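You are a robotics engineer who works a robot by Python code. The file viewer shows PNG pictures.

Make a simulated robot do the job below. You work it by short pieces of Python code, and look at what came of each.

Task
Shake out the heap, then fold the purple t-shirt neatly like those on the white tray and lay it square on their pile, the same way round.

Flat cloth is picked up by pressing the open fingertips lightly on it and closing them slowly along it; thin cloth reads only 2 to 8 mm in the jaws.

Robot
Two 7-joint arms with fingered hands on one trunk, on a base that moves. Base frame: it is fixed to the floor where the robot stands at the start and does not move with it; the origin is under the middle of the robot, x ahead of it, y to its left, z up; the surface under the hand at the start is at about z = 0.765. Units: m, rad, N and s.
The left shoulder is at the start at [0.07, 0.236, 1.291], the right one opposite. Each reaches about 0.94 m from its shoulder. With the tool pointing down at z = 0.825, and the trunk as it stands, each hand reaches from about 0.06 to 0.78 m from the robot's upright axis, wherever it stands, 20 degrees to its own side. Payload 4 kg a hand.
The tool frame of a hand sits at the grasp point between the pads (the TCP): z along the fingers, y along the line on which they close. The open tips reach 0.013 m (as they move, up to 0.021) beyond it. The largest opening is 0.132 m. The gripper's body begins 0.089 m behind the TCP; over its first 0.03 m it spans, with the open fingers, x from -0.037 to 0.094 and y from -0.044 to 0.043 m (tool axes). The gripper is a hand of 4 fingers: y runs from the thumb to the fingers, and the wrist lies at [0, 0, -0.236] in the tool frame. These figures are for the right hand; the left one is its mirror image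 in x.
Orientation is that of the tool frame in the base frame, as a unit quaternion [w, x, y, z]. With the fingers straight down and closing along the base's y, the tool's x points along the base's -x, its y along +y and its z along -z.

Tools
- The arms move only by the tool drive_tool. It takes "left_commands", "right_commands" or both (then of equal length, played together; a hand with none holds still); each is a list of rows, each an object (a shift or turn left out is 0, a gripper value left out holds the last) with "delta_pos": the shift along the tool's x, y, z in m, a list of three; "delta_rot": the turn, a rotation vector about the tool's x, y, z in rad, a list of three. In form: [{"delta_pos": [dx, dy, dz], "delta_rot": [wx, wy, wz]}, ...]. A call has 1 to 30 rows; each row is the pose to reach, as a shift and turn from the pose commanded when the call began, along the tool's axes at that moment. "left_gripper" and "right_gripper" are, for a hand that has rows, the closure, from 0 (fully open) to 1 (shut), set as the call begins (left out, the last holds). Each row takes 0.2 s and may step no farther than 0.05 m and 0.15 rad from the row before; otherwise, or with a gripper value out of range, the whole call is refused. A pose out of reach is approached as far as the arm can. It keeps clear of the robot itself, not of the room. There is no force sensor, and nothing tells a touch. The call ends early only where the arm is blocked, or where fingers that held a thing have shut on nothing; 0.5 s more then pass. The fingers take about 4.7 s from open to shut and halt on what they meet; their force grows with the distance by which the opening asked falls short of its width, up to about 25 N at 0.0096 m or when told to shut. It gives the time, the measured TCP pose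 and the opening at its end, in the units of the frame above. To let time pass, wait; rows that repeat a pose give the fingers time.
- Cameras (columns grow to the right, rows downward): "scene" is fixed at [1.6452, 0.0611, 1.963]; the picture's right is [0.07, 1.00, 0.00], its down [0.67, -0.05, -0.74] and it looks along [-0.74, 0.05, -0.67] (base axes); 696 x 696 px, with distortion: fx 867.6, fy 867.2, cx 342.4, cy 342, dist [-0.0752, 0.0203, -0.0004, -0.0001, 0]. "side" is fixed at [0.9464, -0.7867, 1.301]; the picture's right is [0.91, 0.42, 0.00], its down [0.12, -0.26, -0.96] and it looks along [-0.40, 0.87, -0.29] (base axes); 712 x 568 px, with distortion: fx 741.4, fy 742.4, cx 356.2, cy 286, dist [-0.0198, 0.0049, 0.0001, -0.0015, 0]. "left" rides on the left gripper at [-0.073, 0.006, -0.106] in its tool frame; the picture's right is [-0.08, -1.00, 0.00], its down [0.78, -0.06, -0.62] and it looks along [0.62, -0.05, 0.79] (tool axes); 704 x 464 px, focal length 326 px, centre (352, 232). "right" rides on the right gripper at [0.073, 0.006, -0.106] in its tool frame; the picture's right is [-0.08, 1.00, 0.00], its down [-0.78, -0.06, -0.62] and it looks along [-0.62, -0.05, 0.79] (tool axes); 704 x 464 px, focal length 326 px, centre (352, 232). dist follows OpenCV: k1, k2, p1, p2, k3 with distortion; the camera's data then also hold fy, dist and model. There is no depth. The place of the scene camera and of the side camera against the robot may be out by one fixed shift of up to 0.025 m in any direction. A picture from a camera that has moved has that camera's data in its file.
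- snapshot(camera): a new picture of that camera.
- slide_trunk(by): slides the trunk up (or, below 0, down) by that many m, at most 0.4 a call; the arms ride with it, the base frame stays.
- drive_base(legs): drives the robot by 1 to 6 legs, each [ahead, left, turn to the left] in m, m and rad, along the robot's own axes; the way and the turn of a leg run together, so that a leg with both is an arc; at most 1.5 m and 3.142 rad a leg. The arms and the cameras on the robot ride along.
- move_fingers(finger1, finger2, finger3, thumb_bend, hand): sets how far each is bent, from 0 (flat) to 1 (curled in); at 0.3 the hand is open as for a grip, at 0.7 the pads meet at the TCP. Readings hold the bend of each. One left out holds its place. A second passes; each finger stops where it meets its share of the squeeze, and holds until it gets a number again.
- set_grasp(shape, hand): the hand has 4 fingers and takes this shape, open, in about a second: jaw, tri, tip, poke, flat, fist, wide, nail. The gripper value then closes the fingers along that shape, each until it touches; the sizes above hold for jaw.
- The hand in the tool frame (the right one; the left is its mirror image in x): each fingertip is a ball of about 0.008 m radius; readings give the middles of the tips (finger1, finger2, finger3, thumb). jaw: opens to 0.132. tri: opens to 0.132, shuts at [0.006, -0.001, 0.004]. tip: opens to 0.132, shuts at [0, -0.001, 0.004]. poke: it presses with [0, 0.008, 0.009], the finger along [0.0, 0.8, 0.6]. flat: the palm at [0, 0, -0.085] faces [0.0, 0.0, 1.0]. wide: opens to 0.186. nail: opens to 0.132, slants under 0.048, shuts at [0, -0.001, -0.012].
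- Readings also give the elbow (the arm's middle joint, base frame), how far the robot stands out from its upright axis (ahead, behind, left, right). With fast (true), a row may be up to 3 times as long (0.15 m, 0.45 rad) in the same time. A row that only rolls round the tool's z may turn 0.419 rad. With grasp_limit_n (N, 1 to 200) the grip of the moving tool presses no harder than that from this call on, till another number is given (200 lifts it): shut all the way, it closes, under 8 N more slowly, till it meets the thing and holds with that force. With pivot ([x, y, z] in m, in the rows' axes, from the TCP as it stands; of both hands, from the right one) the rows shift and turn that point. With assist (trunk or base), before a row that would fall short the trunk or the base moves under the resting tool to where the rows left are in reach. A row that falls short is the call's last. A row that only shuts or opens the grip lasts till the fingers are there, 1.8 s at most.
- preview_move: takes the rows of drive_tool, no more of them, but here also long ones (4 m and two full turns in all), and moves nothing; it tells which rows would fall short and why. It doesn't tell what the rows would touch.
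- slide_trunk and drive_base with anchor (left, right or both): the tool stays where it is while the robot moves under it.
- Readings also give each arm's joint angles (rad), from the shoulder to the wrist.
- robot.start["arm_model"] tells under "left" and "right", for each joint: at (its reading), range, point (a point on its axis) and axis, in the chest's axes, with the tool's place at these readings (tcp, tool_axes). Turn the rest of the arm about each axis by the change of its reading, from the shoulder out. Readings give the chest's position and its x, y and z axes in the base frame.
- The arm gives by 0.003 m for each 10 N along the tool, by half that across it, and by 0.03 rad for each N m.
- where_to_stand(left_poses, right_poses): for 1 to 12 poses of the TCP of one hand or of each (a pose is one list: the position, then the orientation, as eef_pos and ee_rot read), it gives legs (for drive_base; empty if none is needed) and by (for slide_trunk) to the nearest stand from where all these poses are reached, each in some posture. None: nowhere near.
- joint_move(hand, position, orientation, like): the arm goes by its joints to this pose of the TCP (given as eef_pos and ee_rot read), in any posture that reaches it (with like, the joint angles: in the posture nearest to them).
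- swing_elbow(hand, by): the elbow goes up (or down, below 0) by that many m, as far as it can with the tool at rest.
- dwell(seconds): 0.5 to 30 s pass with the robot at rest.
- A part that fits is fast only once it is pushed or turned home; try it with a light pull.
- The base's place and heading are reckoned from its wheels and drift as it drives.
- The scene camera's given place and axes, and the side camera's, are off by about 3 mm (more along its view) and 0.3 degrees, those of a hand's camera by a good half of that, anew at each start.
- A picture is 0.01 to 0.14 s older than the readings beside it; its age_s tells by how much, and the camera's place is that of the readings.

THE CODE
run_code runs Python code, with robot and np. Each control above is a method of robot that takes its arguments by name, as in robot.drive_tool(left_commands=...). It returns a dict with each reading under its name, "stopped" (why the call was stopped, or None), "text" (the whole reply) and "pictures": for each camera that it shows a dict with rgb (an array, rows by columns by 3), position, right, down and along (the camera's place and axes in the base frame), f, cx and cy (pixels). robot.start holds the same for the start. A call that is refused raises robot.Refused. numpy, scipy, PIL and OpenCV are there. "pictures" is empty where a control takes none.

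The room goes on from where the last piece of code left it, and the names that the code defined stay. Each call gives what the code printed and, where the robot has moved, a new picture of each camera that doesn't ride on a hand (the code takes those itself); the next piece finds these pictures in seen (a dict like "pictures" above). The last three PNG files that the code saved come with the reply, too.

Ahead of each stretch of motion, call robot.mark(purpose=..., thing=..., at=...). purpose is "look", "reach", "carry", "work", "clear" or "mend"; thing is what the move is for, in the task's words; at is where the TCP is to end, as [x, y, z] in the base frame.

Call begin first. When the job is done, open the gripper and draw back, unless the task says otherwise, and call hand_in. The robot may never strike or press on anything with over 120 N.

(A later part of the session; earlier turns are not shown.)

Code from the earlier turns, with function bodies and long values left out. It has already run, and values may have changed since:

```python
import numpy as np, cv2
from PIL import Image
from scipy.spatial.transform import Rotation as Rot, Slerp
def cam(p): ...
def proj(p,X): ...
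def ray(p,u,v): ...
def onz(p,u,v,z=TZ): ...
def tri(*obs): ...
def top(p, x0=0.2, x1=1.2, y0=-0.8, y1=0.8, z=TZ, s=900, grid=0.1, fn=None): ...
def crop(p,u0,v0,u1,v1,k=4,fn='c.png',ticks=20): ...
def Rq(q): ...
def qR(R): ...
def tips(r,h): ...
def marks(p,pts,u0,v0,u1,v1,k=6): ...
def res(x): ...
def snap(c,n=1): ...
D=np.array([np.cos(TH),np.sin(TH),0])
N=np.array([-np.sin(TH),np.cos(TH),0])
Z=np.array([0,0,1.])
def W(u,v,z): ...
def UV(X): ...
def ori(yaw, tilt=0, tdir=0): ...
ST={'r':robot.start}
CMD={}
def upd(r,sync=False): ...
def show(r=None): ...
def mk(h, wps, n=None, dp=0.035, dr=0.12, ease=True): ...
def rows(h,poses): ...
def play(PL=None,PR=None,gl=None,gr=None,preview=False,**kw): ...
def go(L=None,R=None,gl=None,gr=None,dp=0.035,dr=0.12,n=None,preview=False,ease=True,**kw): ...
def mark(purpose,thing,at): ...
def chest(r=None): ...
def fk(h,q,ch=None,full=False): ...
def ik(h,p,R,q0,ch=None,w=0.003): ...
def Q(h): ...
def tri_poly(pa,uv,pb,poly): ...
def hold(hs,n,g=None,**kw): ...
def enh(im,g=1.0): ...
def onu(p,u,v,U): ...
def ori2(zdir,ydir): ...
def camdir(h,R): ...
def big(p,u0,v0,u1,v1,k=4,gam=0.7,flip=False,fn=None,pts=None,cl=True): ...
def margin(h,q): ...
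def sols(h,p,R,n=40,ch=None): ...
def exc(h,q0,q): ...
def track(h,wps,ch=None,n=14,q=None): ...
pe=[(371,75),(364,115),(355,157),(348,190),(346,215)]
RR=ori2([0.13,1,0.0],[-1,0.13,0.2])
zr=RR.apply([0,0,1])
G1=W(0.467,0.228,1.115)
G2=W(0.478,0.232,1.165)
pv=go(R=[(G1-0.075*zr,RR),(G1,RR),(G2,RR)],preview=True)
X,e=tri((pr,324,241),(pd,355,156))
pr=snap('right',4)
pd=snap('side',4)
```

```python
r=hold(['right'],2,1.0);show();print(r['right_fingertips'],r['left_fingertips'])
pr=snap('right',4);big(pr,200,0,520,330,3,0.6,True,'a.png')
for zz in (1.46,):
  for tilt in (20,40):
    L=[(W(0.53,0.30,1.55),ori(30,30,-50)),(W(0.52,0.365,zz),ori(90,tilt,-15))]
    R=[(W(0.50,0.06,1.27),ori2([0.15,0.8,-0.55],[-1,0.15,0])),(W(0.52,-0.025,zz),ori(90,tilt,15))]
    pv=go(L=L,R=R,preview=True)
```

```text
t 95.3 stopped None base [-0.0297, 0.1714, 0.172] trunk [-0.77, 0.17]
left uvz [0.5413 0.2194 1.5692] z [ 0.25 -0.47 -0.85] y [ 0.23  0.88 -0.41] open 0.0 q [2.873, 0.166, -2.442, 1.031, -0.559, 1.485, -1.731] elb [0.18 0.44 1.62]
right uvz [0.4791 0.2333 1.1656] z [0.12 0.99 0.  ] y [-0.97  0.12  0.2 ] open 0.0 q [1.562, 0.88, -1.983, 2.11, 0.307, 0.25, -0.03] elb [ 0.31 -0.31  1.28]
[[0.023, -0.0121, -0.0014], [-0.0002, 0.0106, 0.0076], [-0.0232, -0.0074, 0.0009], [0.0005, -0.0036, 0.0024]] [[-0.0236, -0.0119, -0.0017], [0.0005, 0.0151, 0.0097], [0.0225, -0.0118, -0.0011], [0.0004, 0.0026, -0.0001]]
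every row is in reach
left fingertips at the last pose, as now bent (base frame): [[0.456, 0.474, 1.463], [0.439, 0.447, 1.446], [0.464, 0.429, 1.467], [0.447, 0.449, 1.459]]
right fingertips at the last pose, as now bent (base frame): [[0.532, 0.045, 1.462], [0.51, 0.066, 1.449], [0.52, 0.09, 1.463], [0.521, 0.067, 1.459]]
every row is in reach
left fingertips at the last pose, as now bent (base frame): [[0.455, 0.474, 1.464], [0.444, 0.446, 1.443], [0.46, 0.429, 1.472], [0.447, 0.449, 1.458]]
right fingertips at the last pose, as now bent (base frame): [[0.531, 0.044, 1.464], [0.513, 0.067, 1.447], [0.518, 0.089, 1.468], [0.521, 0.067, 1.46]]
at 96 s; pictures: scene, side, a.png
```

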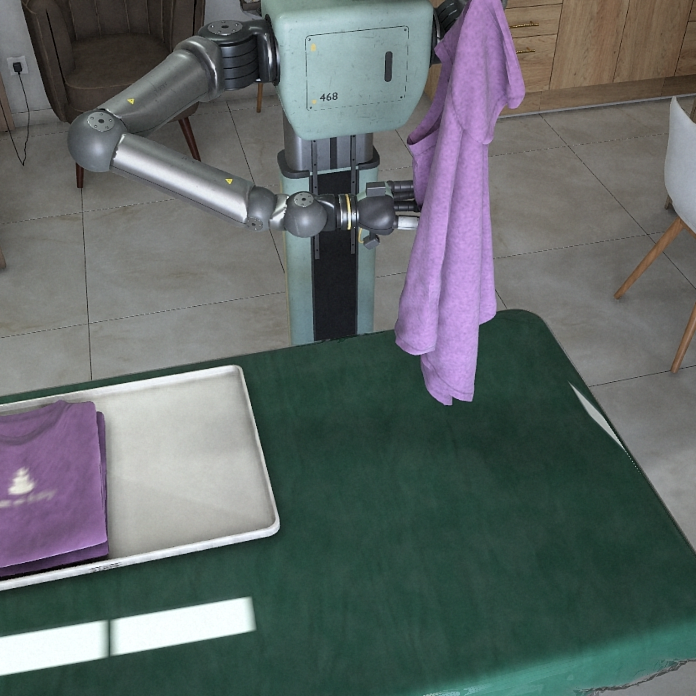

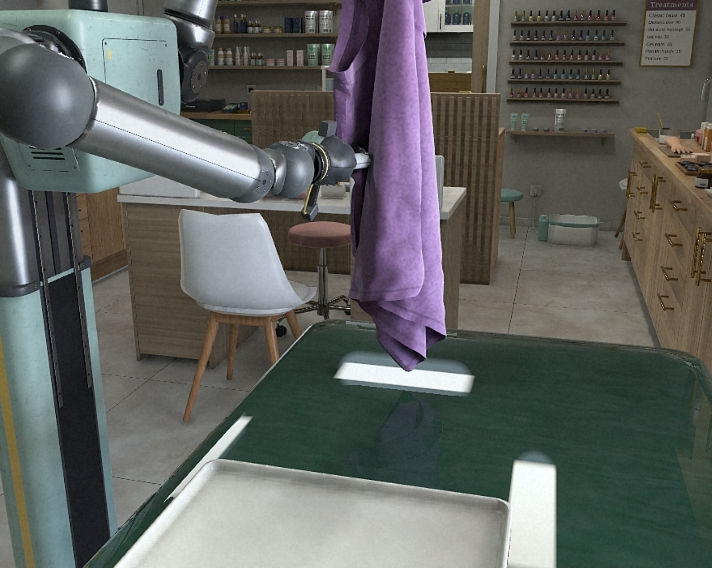

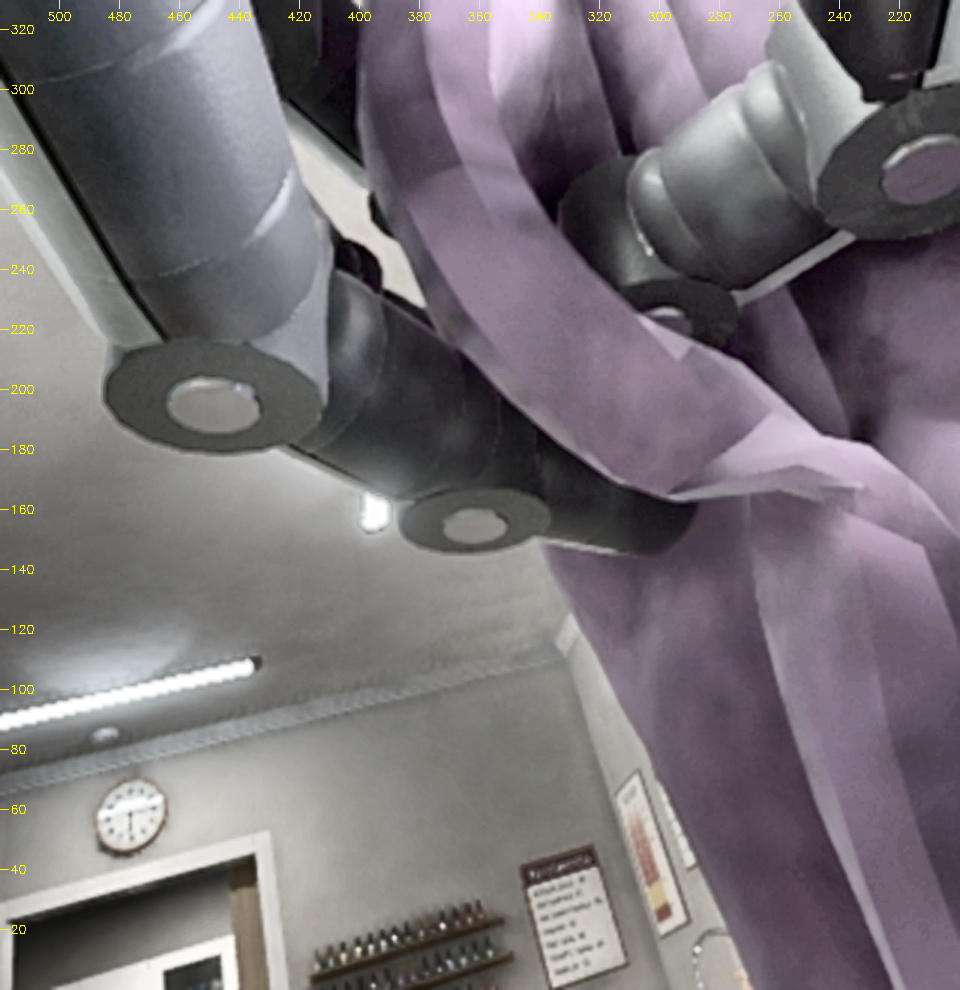

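```python
pL,RL0=CMD['left'];pR,RR0=CMD['right']
c0=(pL+pR)/2;d0=pL-pR;c1=W(0.52,0.17,1.47);d1=N*0.39
RL1=ori(90,30,-20);RR1=ori(90,30,20)
n=24;w=np.minimum(1,np.minimum(np.arange(1,n+1),np.arange(n,0,-1))/4);s=np.cumsum(w)/w.sum()
ax=np.cross(d0,d1);ang=np.arccos(d0@d1/np.linalg.norm(d0)/np.linalg.norm(d1));ax/=np.linalg.norm(ax)
sL=Slerp([0,1],Rot.concatenate([RL0,RL1]));sR=Slerp([0,1],Rot.concatenate([RR0,RR1]))
PL=[];PR=[]
for t in s:
    t=min(t,1);d=Rot.from_rotvec(ax*ang*t).apply(d0/np.linalg.norm(d0))*(np.linalg.norm(d0)+(0.39-np.linalg.norm(d0))*min(1,t*3))
    c=c0+(c1-c0)*t;PL.append((c+d/2,sL([t])[0]));PR.append((c-d/2,sR([t])[0]))
print(max(p[2] for p,_ in PL))
pv=play(PL,PR,preview=True)
if 'every row' in pv['text']:
    mark('work','purple t-shirt',PR[-1][0]);play(PL,PR);show();print(ST['r']['right_fingertips'],ST['r']['left_fingertips'])
    pr=snap('right',3);pl=snap('left',3);Image.fromarray(np.hstack([pr['rgb'],pl['rgb']])).save('a.png')
```

```text
1.5767789145645472
every row is in reach
left fingertips at the last pose, as now bent (base frame): [[0.456, 0.474, 1.473], [0.441, 0.446, 1.454], [0.462, 0.429, 1.48], [0.447, 0.449, 1.469]]
right fingertips at the last pose, as now bent (base frame): [[0.532, 0.045, 1.472], [0.511, 0.067, 1.458], [0.519, 0.089, 1.476], [0.521, 0.067, 1.47]]
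t 102.5 stopped None base [-0.0297, 0.1714, 0.172] trunk [-0.77, 0.17]
left uvz [0.5203 0.3639 1.4703] z [ 0.47 -0.16 -0.87] y [-0.88 -0.04 -0.47] open 0.0 q [2.915, 0.531, -2.145, 1.541, -1.372, 0.813, -0.607] elb [0.16 0.56 1.59]
right uvz [ 0.5202 -0.0254  1.4696] z [ 0.46  0.17 -0.87] y [-0.88  0.04 -0.47] open 0.0 q [2.902, 0.548, -2.129, 1.538, -1.386, 0.805, -0.623] elb [ 0.16 -0.22  1.59]
[[0.023, -0.0121, -0.0014], [-0.0003, 0.0107, 0.0088], [-0.0236, -0.0086, 0.0009], [0.0005, -0.0022, 0.0012]] [[-0.0236, -0.0119, -0.0017], [0.0005, 0.0151, 0.0097], [0.0235, -0.0127, -0.0007], [0.0, 0.0042, 0.0005]]
at 103 s; pictures: scene, side, a.png
```

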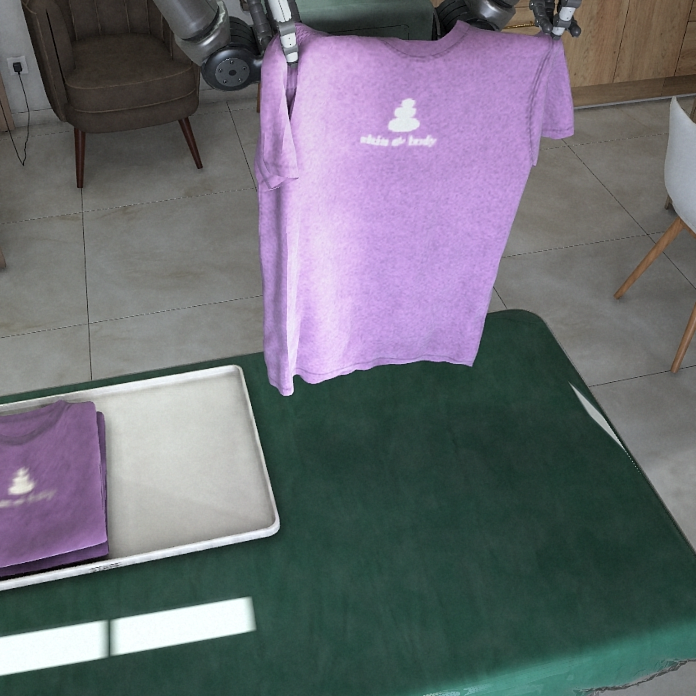

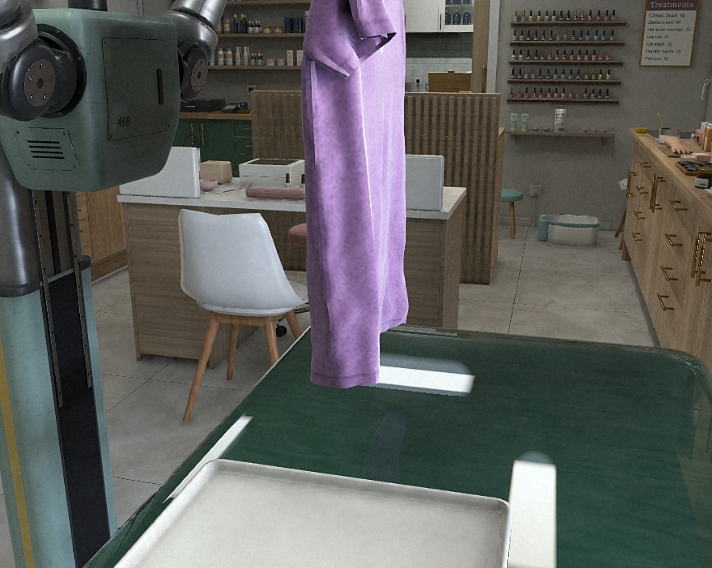

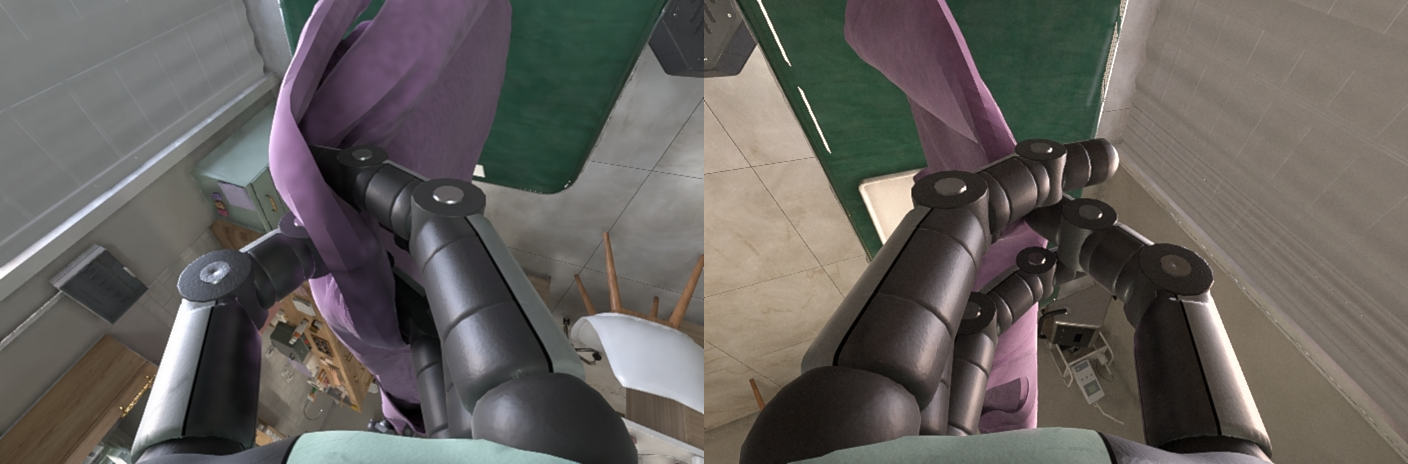

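```python
def rect(p,f,a0,a1,b0,b1,s=1000,grid=0.05,fn=None,gam=1.0,cl=False,al=0.22):
    # rows: a, columns: b; f(a,b)->xyz
    A=np.arange(0,abs(a1-a0),1/s)*np.sign(a1-a0)+a0;B=np.arange(0,abs(b1-b0),1/s)*np.sign(b1-b0)+b0
    BB,AA=np.meshgrid(B,A);uv=proj(p,f(AA[...,None],BB[...,None])).astype(np.float32)
    im=cv2.remap(np.ascontiguousarray(p['rgb']),uv[...,0],uv[...,1],cv2.INTER_CUBIC)
    im=(255*(im/255.)**gam).astype(np.uint8)
    if cl: im=enh(im)
    if grid:
        ov=im.copy();ga=np.arange(np.ceil(min(a0,a1)/grid-1e-6),max(a0,a1)/grid)*grid;gb=np.arange(np.ceil(min(b0,b1)/grid-1e-6),max(b0,b1)/grid)*grid
        for g in ga: r=int(round(abs(g-a0)*s));cv2.line(ov,(0,r),(im.shape[1],r),(255,255,0),1)
        for g in gb: r=int(round(abs(g-b0)*s));cv2.line(ov,(r,0),(r,im.shape[0]),(255,255,0),1)
        im=cv2.addWeighted(im,1-al,ov,al,0)
        for g in ga: cv2.putText(im,'%.2f'%g,(2,int(round(abs(g-a0)*s))-2),0,0.42,(255,255,0),1)
        for g in gb: cv2.putText(im,'%.2f'%g,(int(round(abs(g-b0)*s))+2,12),0,0.42,(255,255,0),1)
    if fn: Image.fromarray(im).save(fn)
    return im
def tv(p,u0=0.28,u1=1.15,v0=-0.3,v1=0.62,z=0.77,s=1300,fn=None,**k): return rect(p,lambda a,b:D*a+N*b+Z*z,u0,u1,v0,v1,s,fn=fn,**k)
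ps=snap('scene',5);pd=snap('side',5)
rect(ps,lambda a,b:D*0.52+N*b+Z*a,1.55,0.75,-0.15,0.5,1400,fn='a.png',gam=1.3,cl=True)
print(tri_poly(ps,(472,366),pd,[(405,300),(407,322),(395,327)]),tri_poly(ps,(288,396),pd,[(311,382),(345,388),(379,383)]))
```

```text
(array([0.5641, 0.2814, 0.8602]), 0.0009, array([407., 322.])) (array([ 0.5958, -0.0693,  0.9002]), 0.0009, array([379., 383.]))
at 104 s; pictures: a.png
```

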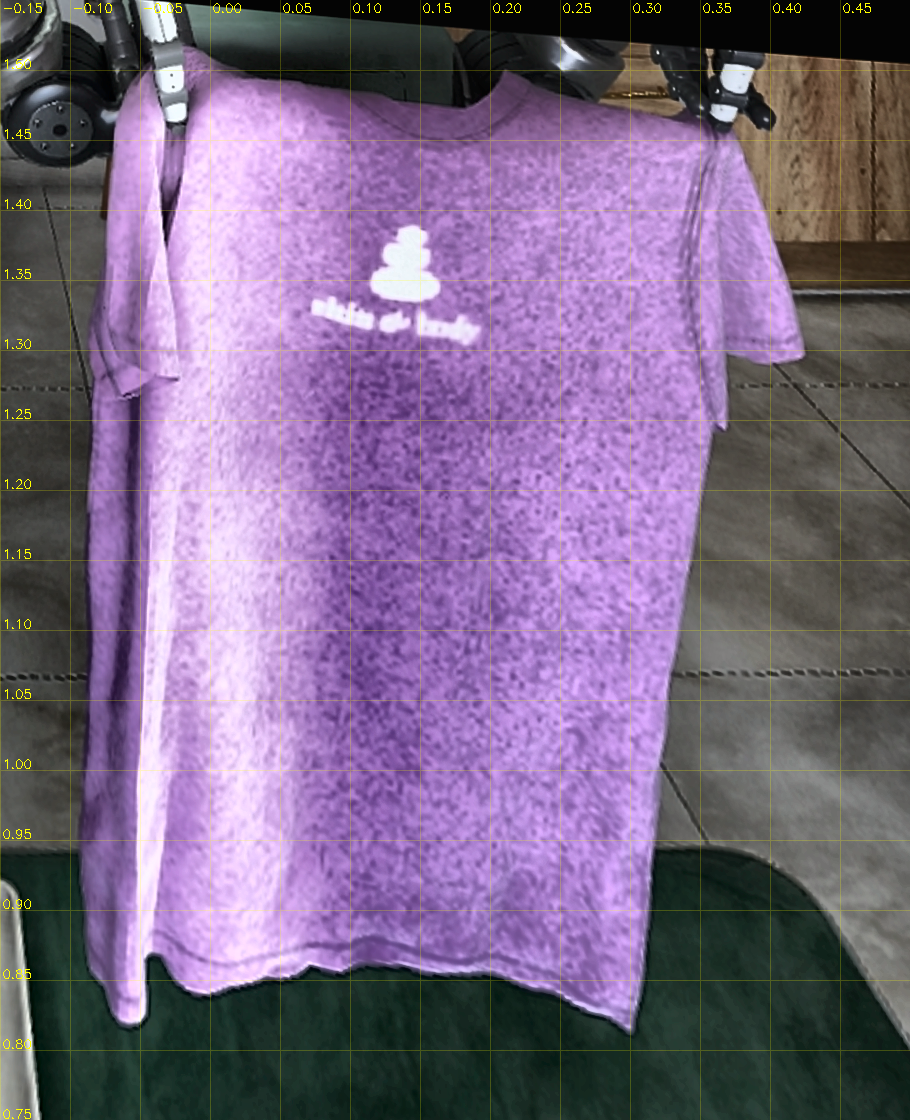

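```python
L=[(W(0.52,0.368,1.50),ori(90,30,-20))];R=[(W(0.52,-0.032,1.47),ori(50,28,0))]
pv=go(L=L,R=R,preview=True)
if 'every row' in pv['text']:
    mark('work','purple t-shirt',R[-1][0]);go(L=L,R=R,n=8)
    (pL,RLc),(pR,RRc)=CMD['left'],CMD['right']
    seq=[(0.04,-0.05),(0.04,-0.05),(-0.02,0.0),(-0.02,0.0),(0.04,-0.05),(0.04,-0.05),(0,0),(0,0)]
    PL=[(pL+D*a+Z*b,RLc) for a,b in seq];PR=[(pR+D*a+Z*b,RRc) for a,b in seq]
    play(PL,PR,fast=True);show();print(ST['r']['right_fingertips'],ST['r']['left_fingertips'])
    pr=snap('right',3);pl=snap('left',3);Image.fromarray(np.hstack([pr['rgb'],pl['rgb']])).save('a.png')
```

```text
every row is in reach
left fingertips at the last pose, as now bent (base frame): [[0.456, 0.477, 1.503], [0.441, 0.449, 1.484], [0.463, 0.432, 1.511], [0.446, 0.452, 1.498]]
right fingertips at the last pose, as now bent (base frame): [[0.517, 0.033, 1.468], [0.514, 0.065, 1.458], [0.535, 0.074, 1.48], [0.52, 0.058, 1.469]]
t 107.0 stopped None base [-0.0327, 0.1684, 0.172] trunk [-0.77, 0.17]
left uvz [0.4961 0.367  1.5019] z [ 0.47 -0.16 -0.87] y [-0.88 -0.04 -0.47] open 0.0 q [2.965, 0.489, -2.159, 1.459, -1.45, 0.881, -0.695] elb [0.14 0.55 1.6 ]
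right uvz [ 0.4987 -0.0311  1.4689] z [ 0.47  0.   -0.88] y [-0.68  0.64 -0.36] open 0.0 q [2.962, 0.442, -2.183, 1.559, -1.463, 0.794, 0.033] elb [ 0.14 -0.19  1.61]
[[0.023, -0.0121, -0.0014], [-0.0003, 0.0107, 0.0088], [-0.0232, -0.0076, 0.0007], [0.0005, -0.0022, 0.0012]] [[-0.0236, -0.0119, -0.0017], [0.0005, 0.0151, 0.0097], [0.0235, -0.0127, -0.0007], [0.0, 0.0042, 0.0005]]
at 107 s; pictures: scene, side, a.png
```

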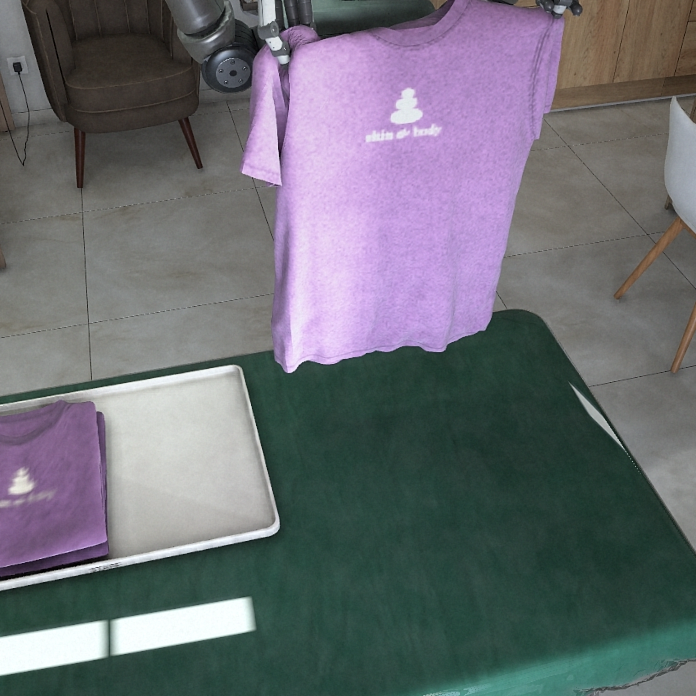

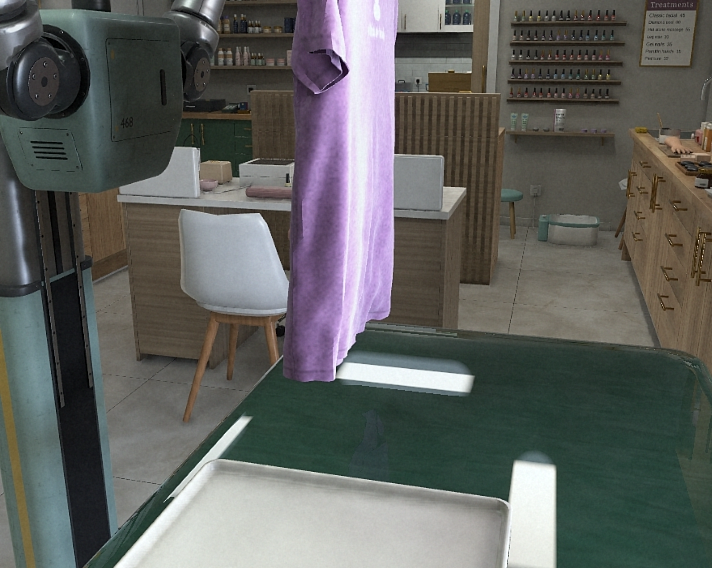

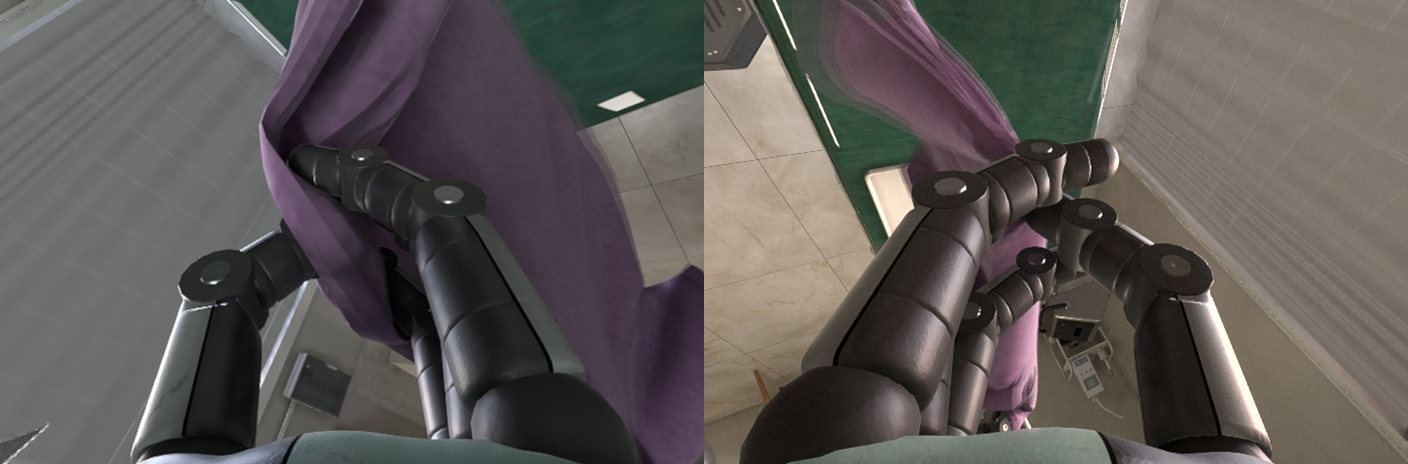

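```python
print(ST['r']['text'][-900:])
upd(robot.dwell(seconds=1.5),True)
ps=snap('scene',5);pd=snap('side',5);pr=snap('right',3)
rect(ps,lambda a,b:D*0.50+N*b+Z*a,1.55,0.75,-0.15,0.5,1400,fn='a.png',gam=1.3,cl=True)
big(pd,250,0,430,400,3,0.9,False,'c.png');print(ST['r']['right_bend'],ST['r']['left_bend'])
```

```text
056, 1.4689]
right_ee_rot: [0.228, -0.485, 0.841, -0.081]
right_opening: 0.0
right_shape: jaw
right_bend: [0.79, 0.67, 0.76, 0.72]
right_fingertips: [[0.023, -0.0121, -0.0014], [-0.0003, 0.0107, 0.0088], [-0.0232, -0.0076, 0.0007], [0.0005, -0.0022, 0.0012]]
right_joint angles: [2.962, 0.442, -2.183, 1.559, -1.463, 0.794, 0.033]
right_elbow: [0.174, -0.1621, 1.6069]
right hand out of reach, approached as far as the arm can: row 3 (row 3: joint 1, 5 at its end (1 is at the shoulder); short by 0.004 m and 0.0 rad)
left joints allow a turn about the tool's z of: [2.269, -3.665]
right joints allow a turn about the tool's z of: [2.967, -2.967]
trunk travel left (down, up): [-0.77, 0.17]
robot x, y, heading: [-0.0327, 0.1684, 0.172]
stands out: [0.53, 0.29, 0.46, 0.45]
chest position: [-0.033, 0.1686, 1.2903]
chest axes: [[0.985, 0.1725, 0.0007], [-0.1725, 0.985, 0.0], [-0.0007, -0.0001, 1.0]]
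[0.79, 0.67, 0.76, 0.72] [0.79, 0.64, 0.79, 0.83]
at 113 s; pictures: scene, side, a.png, c.png
```

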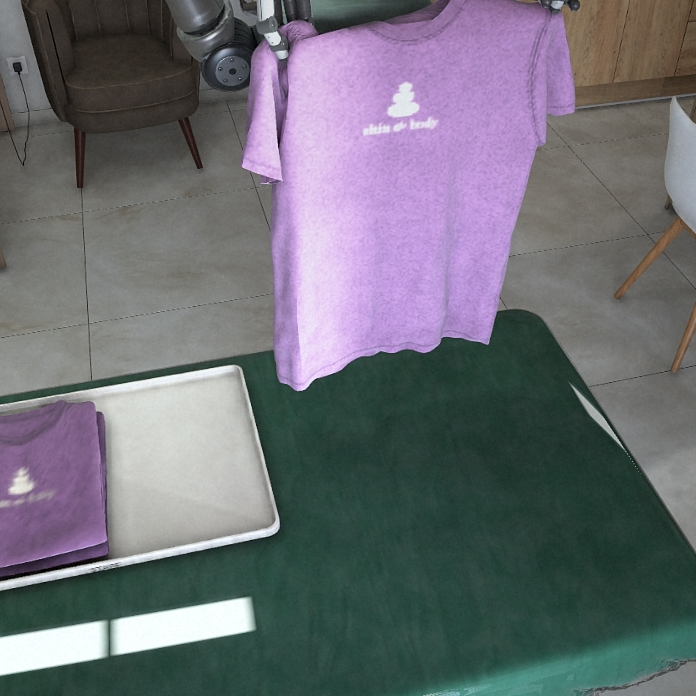

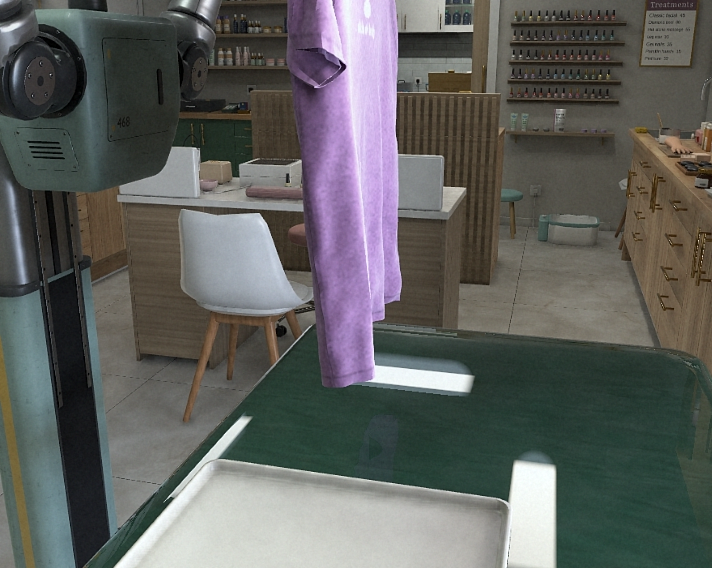

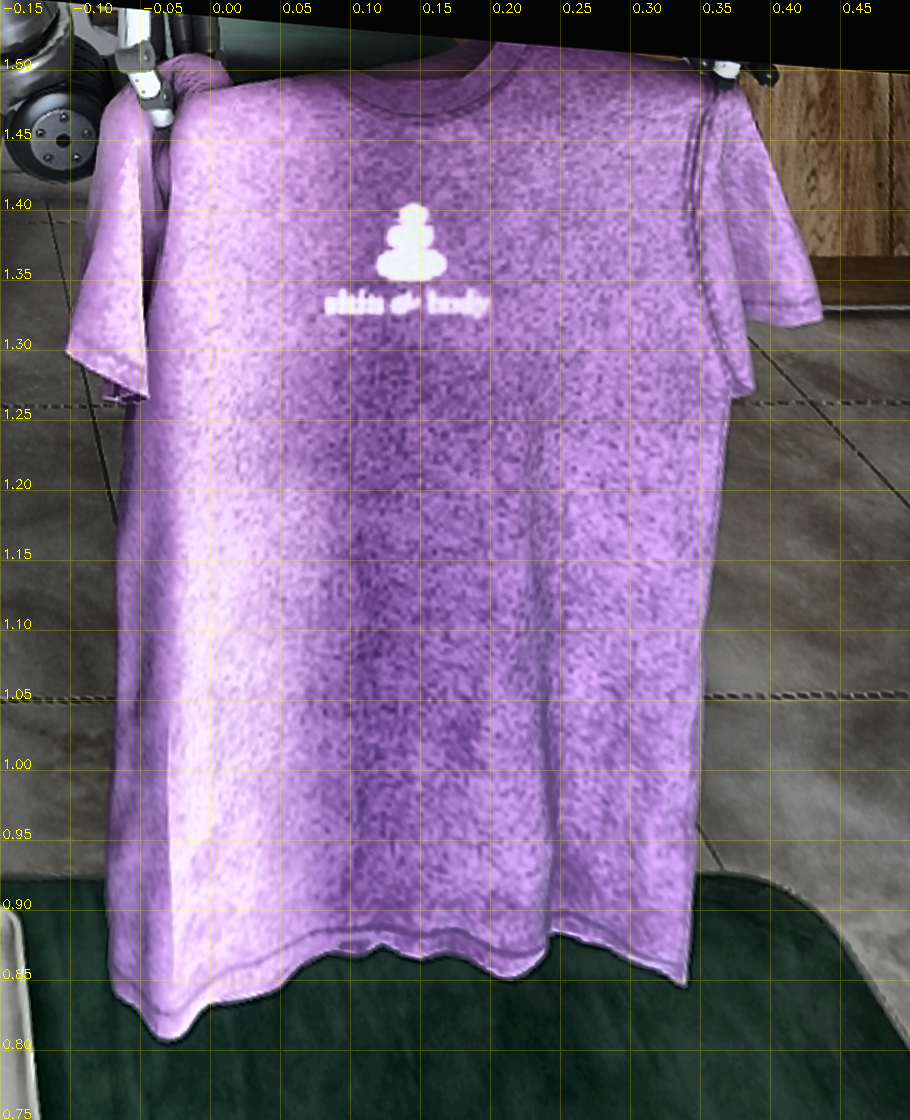

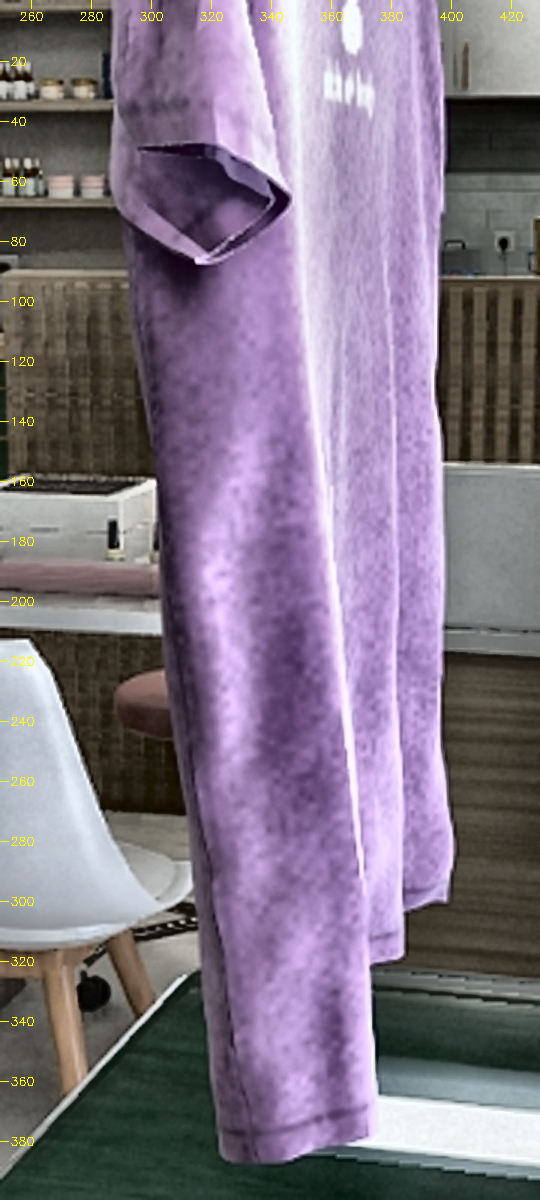

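```python
mark('carry','purple t-shirt',W(0.25,0.005,1.30))
upd(robot.drive_base(legs=[[-0.25,0.035,0.0]]),True);show()
print(ST['r']['right_fingertips'],ST['r']['left_fingertips'])
pr=snap('right',2);pl=snap('left',2);Image.fromarray(np.hstack([pr['rgb'],pl['rgb']])).save('a.png')
```

```text
t 115.2 stopped None base [-0.2812, 0.1586, 0.177] trunk [-0.77, 0.17]
left uvz [0.25   0.4038 1.5007] z [ 0.47 -0.17 -0.87] y [-0.88 -0.04 -0.47] open 0.0 q [2.964, 0.49, -2.157, 1.459, -1.452, 0.885, -0.695] elb [-0.11  0.58  1.6 ]
right uvz [0.2539 0.0061 1.4682] z [ 0.47  0.   -0.89] y [-0.68  0.64 -0.35] open 0.0 q [2.964, 0.443, -2.182, 1.562, -1.464, 0.794, 0.031] elb [-0.1  -0.15  1.61]
[[0.023, -0.0121, -0.0014], [-0.0003, 0.0107, 0.0088], [-0.0232, -0.0076, 0.0007], [0.0005, -0.0022, 0.0012]] [[-0.0236, -0.0119, -0.0017], [0.0005, 0.0151, 0.0097], [0.0235, -0.0127, -0.0007], [0.0, 0.0042, 0.0005]]
at 115 s; pictures: scene, side, a.png
```

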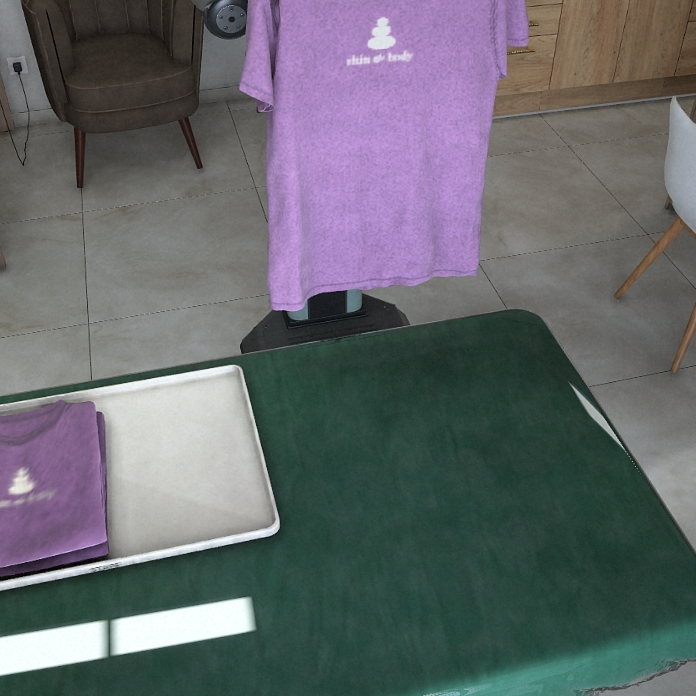

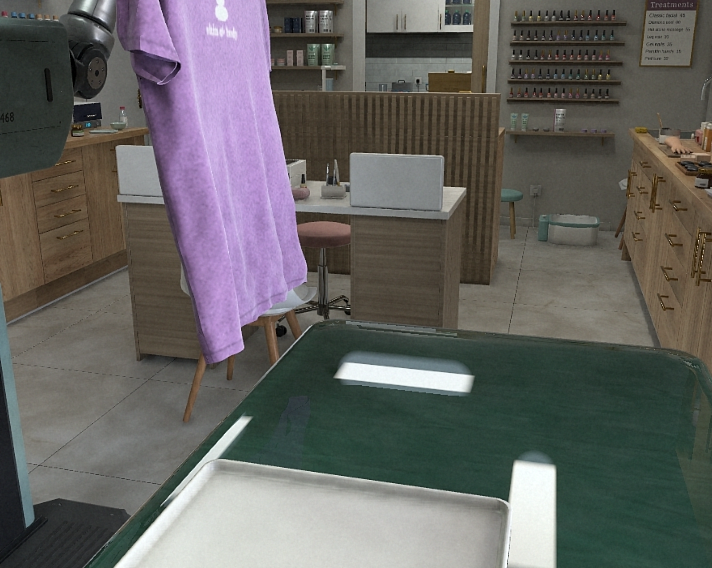

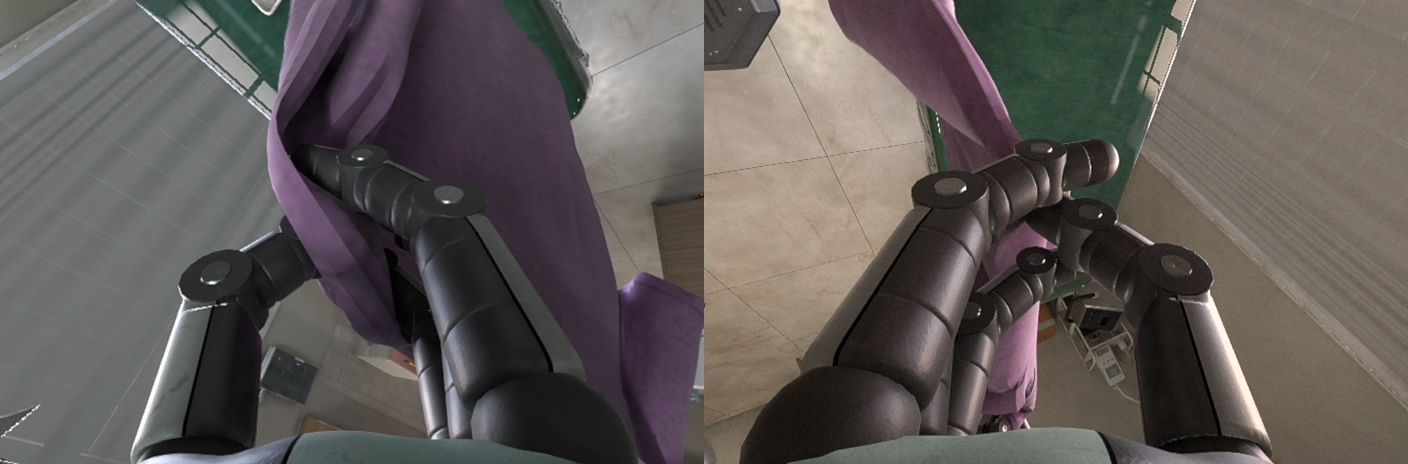

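```python
def purple(im):
    a=im.astype(int);return (a[...,2]-a[...,1]>18)&(a[...,0]-a[...,1]>10)
upd(robot.dwell(seconds=4.0))
import time
for i in range(14):
    r=robot.snapshot(camera='side');p=r['pictures']['side'];m=purple(p['rgb']);m[:,360:]=0
    ys,xs=np.nonzero(m[280:300]);print(r.get('t'),xs.min() if len(xs) else None,xs.max() if len(xs) else None)
    time.sleep(0.05)
```

```text
None 163 278
None 163 278
None 163 278
None 163 278
None 163 278
None 163 278
None 163 278
None 163 278
None 163 278
None 163 278
None 163 278
None 163 278
None 163 278
None 163 278
at 123 s; pictures: scene, side
```

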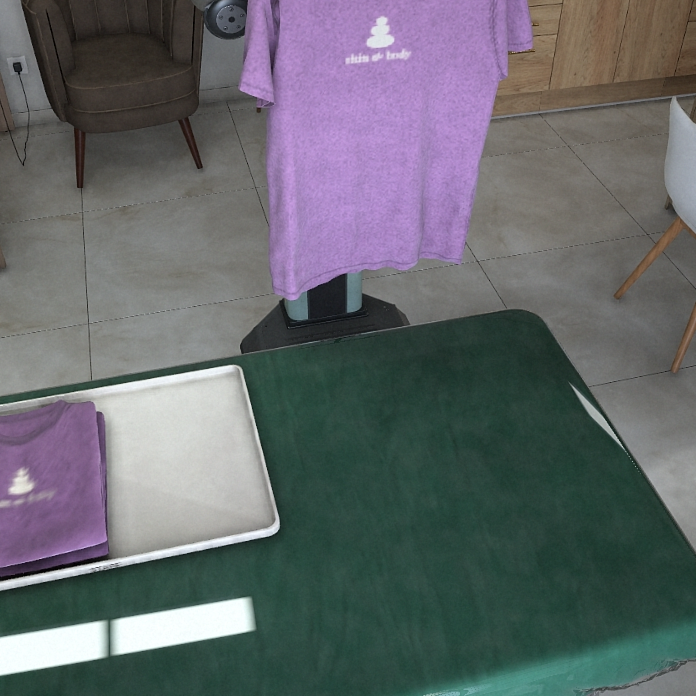

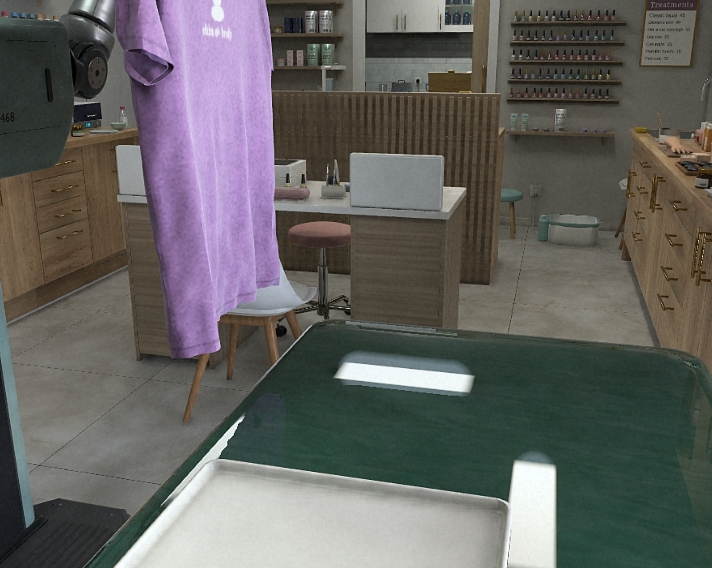

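```python
def onv(p,u,v,V):
    c,w=ray(p,u,v); return c+w*(V-c@N)/(w@N)
ps=snap('scene',2);pd=snap('side',2)
print(tri_poly(ps,(293,300),pd,[(172,357),(195,357),(220,348)]),tri_poly(ps,(463,263),pd,[(256,288),(279,283),(279,270)]))
print('edge',[UV(onz(ps,*uv)) for uv in [(250,353),(380,331),(495,311)]],[UV(onz(pd,*uv)) for uv in [(240,405),(290,345)]])
L=[(W(0.24,0.404,1.38),ori(90,35,-15)),(W(0.27,0.404,1.17),ori(90,30,-10))];R=[(W(0.24,0.006,1.35),ori(55,33,0)),(W(0.27,0.006,1.14),ori(60,30,0))]
pv=go(L=L,R=R,preview=True)
```

```text
(array([ 0.3421, -0.0087,  0.8991]), 0.0016, array([220., 348.])) (array([0.2957, 0.358 , 0.8882]), 0.0019, array([279., 283.]))
edge [array([ 0.3287, -0.1003,  0.765 ]), array([0.3278, 0.1747, 0.765 ]), array([0.3253, 0.4327, 0.765 ])] [array([0.3276, 0.0796, 0.765 ]), array([0.3157, 0.3523, 0.765 ])]
every row is in reach
left fingertips at the last pose, as now bent (base frame): [[0.204, 0.469, 1.174], [0.19, 0.442, 1.154], [0.212, 0.424, 1.179], [0.194, 0.444, 1.168]]
right fingertips at the last pose, as now bent (base frame): [[0.27, 0.027, 1.139], [0.263, 0.057, 1.127], [0.281, 0.071, 1.147], [0.269, 0.052, 1.139]]
at 123 s; pictures: scene, side
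```

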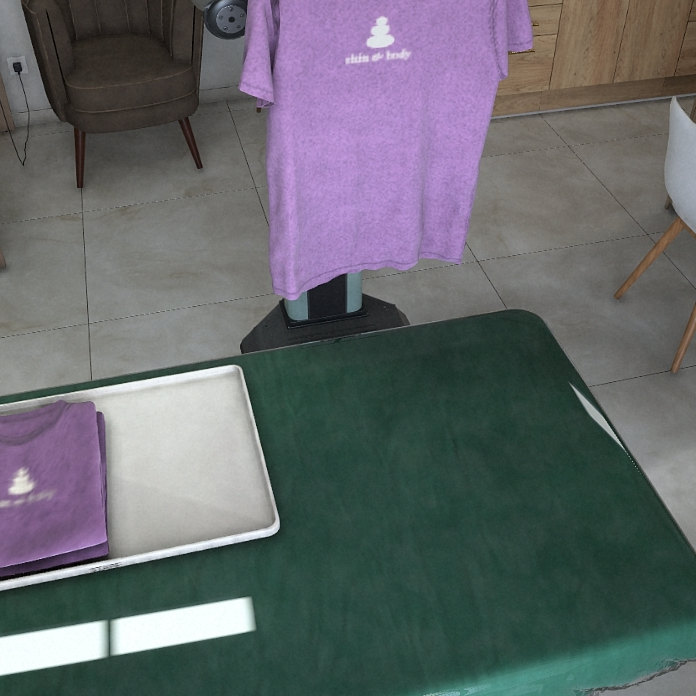

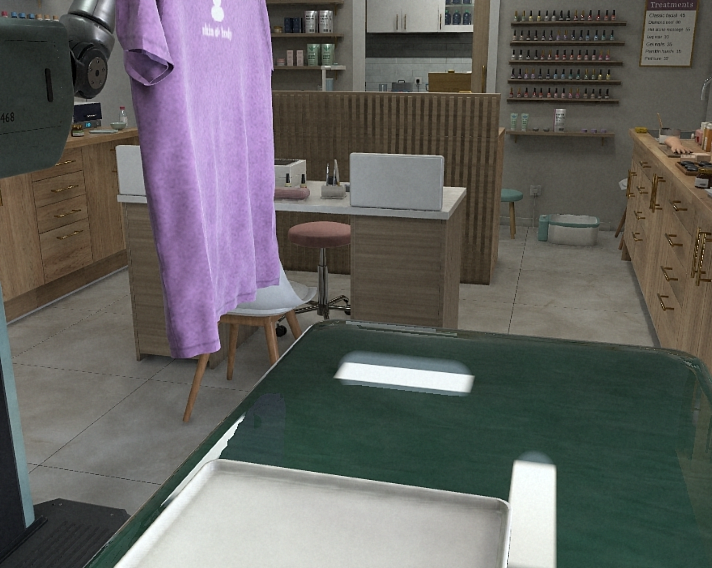

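```python
def two(path,yl=90,yr=55,vl=0.404,vr=0.006):
    # path: (u,z,tilt,du,dz) of the left hand; right hand is offset by du,dz
    L=[(W(u,vl,z),ori(yl,t,-10)) for u,z,t,du,dz in path];R=[(W(u+du,vr,z+dz),ori(yr,t,0)) for u,z,t,du,dz in path];return L,R
L,R=two([(0.20,1.44,42,0,-0.03),(0.19,1.30,40,0,-0.03),(0.25,1.13,30,0,-0.03)])
pv=go(L=L,R=R,preview=True)
if 'every row' in pv['text']:
    mark('carry','purple t-shirt',R[-1][0]);go(L=L,R=R,dp=0.02);show();print(ST['r']['right_fingertips'],ST['r']['left_fingertips'])
    pr=snap('right',1);pl=snap('left',1);Image.fromarray(pr['rgb']).save('r.png');Image.fromarray(pl['rgb']).save('l.png')
```

```text
right hand would fall short: row 1, 2, 9, 10, 11, 12 (row 1: joint 1, 5 at its end (1 is at the shoulder); short by 0.007 m and 0.017 rad; another posture of the arm reaches the last pose; with assist the robot looks for a place from which the rows are in reach)
left fingertips at the last pose, as now bent (base frame): [[0.184, 0.466, 1.134], [0.17, 0.439, 1.114], [0.192, 0.421, 1.139], [0.174, 0.441, 1.128]]
right fingertips at the last pose, as now bent (base frame): [[0.249, 0.023, 1.098], [0.243, 0.055, 1.087], [0.262, 0.066, 1.108], [0.25, 0.048, 1.099]]
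at 123 s; pictures: scene, side
```

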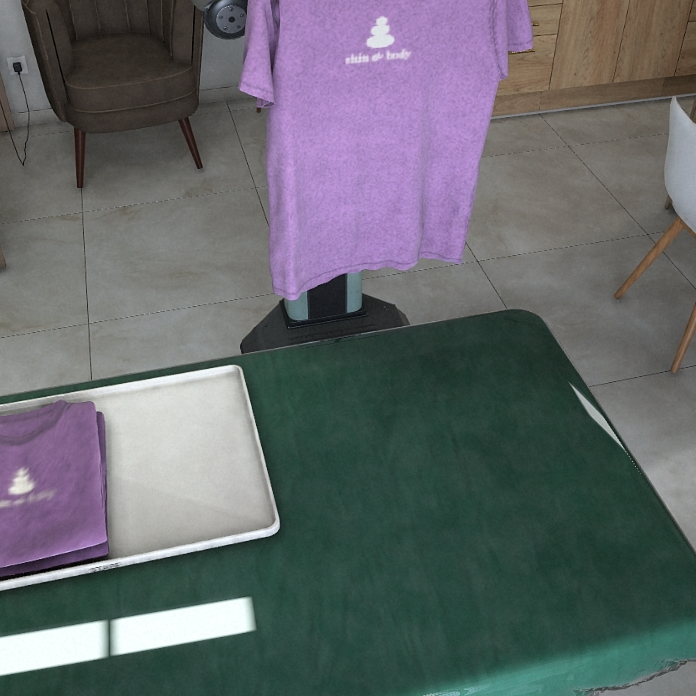

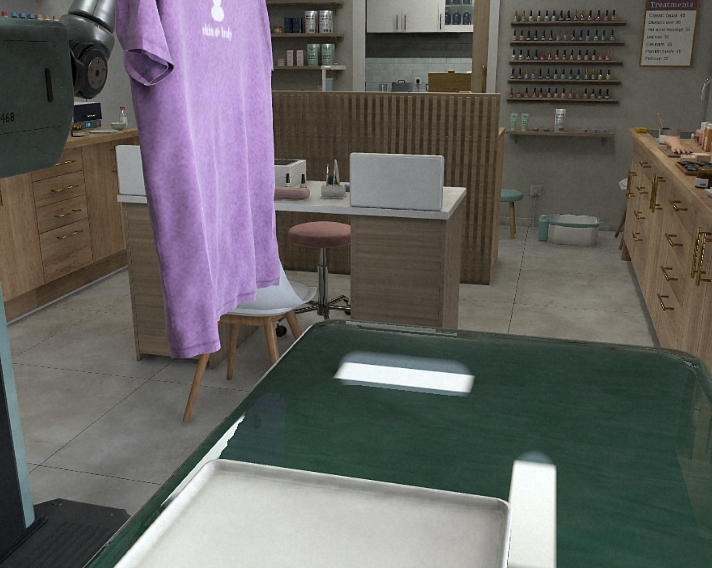

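```python
def two(path,yl=90,yr=55,vl=0.404,vr=0.006,td=20):
    L=[(W(u,vl,z),ori(yl,t,-td)) for u,z,t,du,dz in path];R=[(W(u+du,vr,z+dz),ori(yr,t,td)) for u,z,t,du,dz in path];return L,R
def ok(L=None,R=None,n=30):
    a={}
    if L:a['left_commands']=rows('left',mk('left',L,n))
    if R:a['right_commands']=rows('right',mk('right',R,n))
    t=robot.preview_move(**a)['text'];g='every row' in t
    if not g: print(' | '.join(l[:170] for l in t.split('\n') if 'short' in l))
    return g
for td,tl in [(20,32),(35,36),(45,40)]:
    L,R=two([(0.235,1.46,tl,0,-0.03),(0.20,1.39,tl,0,-0.03),(0.20,1.29,tl,0,-0.03),(0.25,1.13,30,0,-0.03)],td=td)
    if ok(L,R):
        print(td,tl);mark('carry','purple t-shirt',R[-1][0]);go(L=L,R=R,dp=0.018);show();print(ST['r']['right_fingertips'],ST['r']['left_fingertips'])
        pr=snap('right',1);pl=snap('left',1);Image.fromarray(pr['rgb']).save('r.png');Image.fromarray(pl['rgb']).save('l.png');break
```

```text
20 32
t 128.5 stopped None base [-0.281, 0.1586, 0.177] trunk [-0.77, 0.17]
left uvz [0.2516 0.4034 1.1292] z [ 0.47 -0.18 -0.87] y [-0.88 -0.04 -0.47] open 0.0 q [2.424, 0.949, -2.15, 2.361, -1.051, -0.014, -0.192] elb [-0.02  0.71  1.45]
right uvz [0.2522 0.0062 1.0984] z [ 0.47  0.17 -0.86] y [-0.75  0.6  -0.29] open 0.0 q [2.318, 0.981, -2.133, 2.377, -1.054, -0.117, 0.389] elb [-0.01 -0.3   1.42]
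[[0.023, -0.0121, -0.0014], [-0.0003, 0.0107, 0.0088], [-0.0232, -0.0076, 0.0007], [0.0005, -0.0022, 0.0012]] [[-0.0236, -0.0119, -0.0017], [0.0005, 0.0151, 0.0097], [0.0235, -0.0127, -0.0007], [0.0, 0.0042, 0.0005]]
at 129 s; pictures: scene, side, r.png, l.png
```

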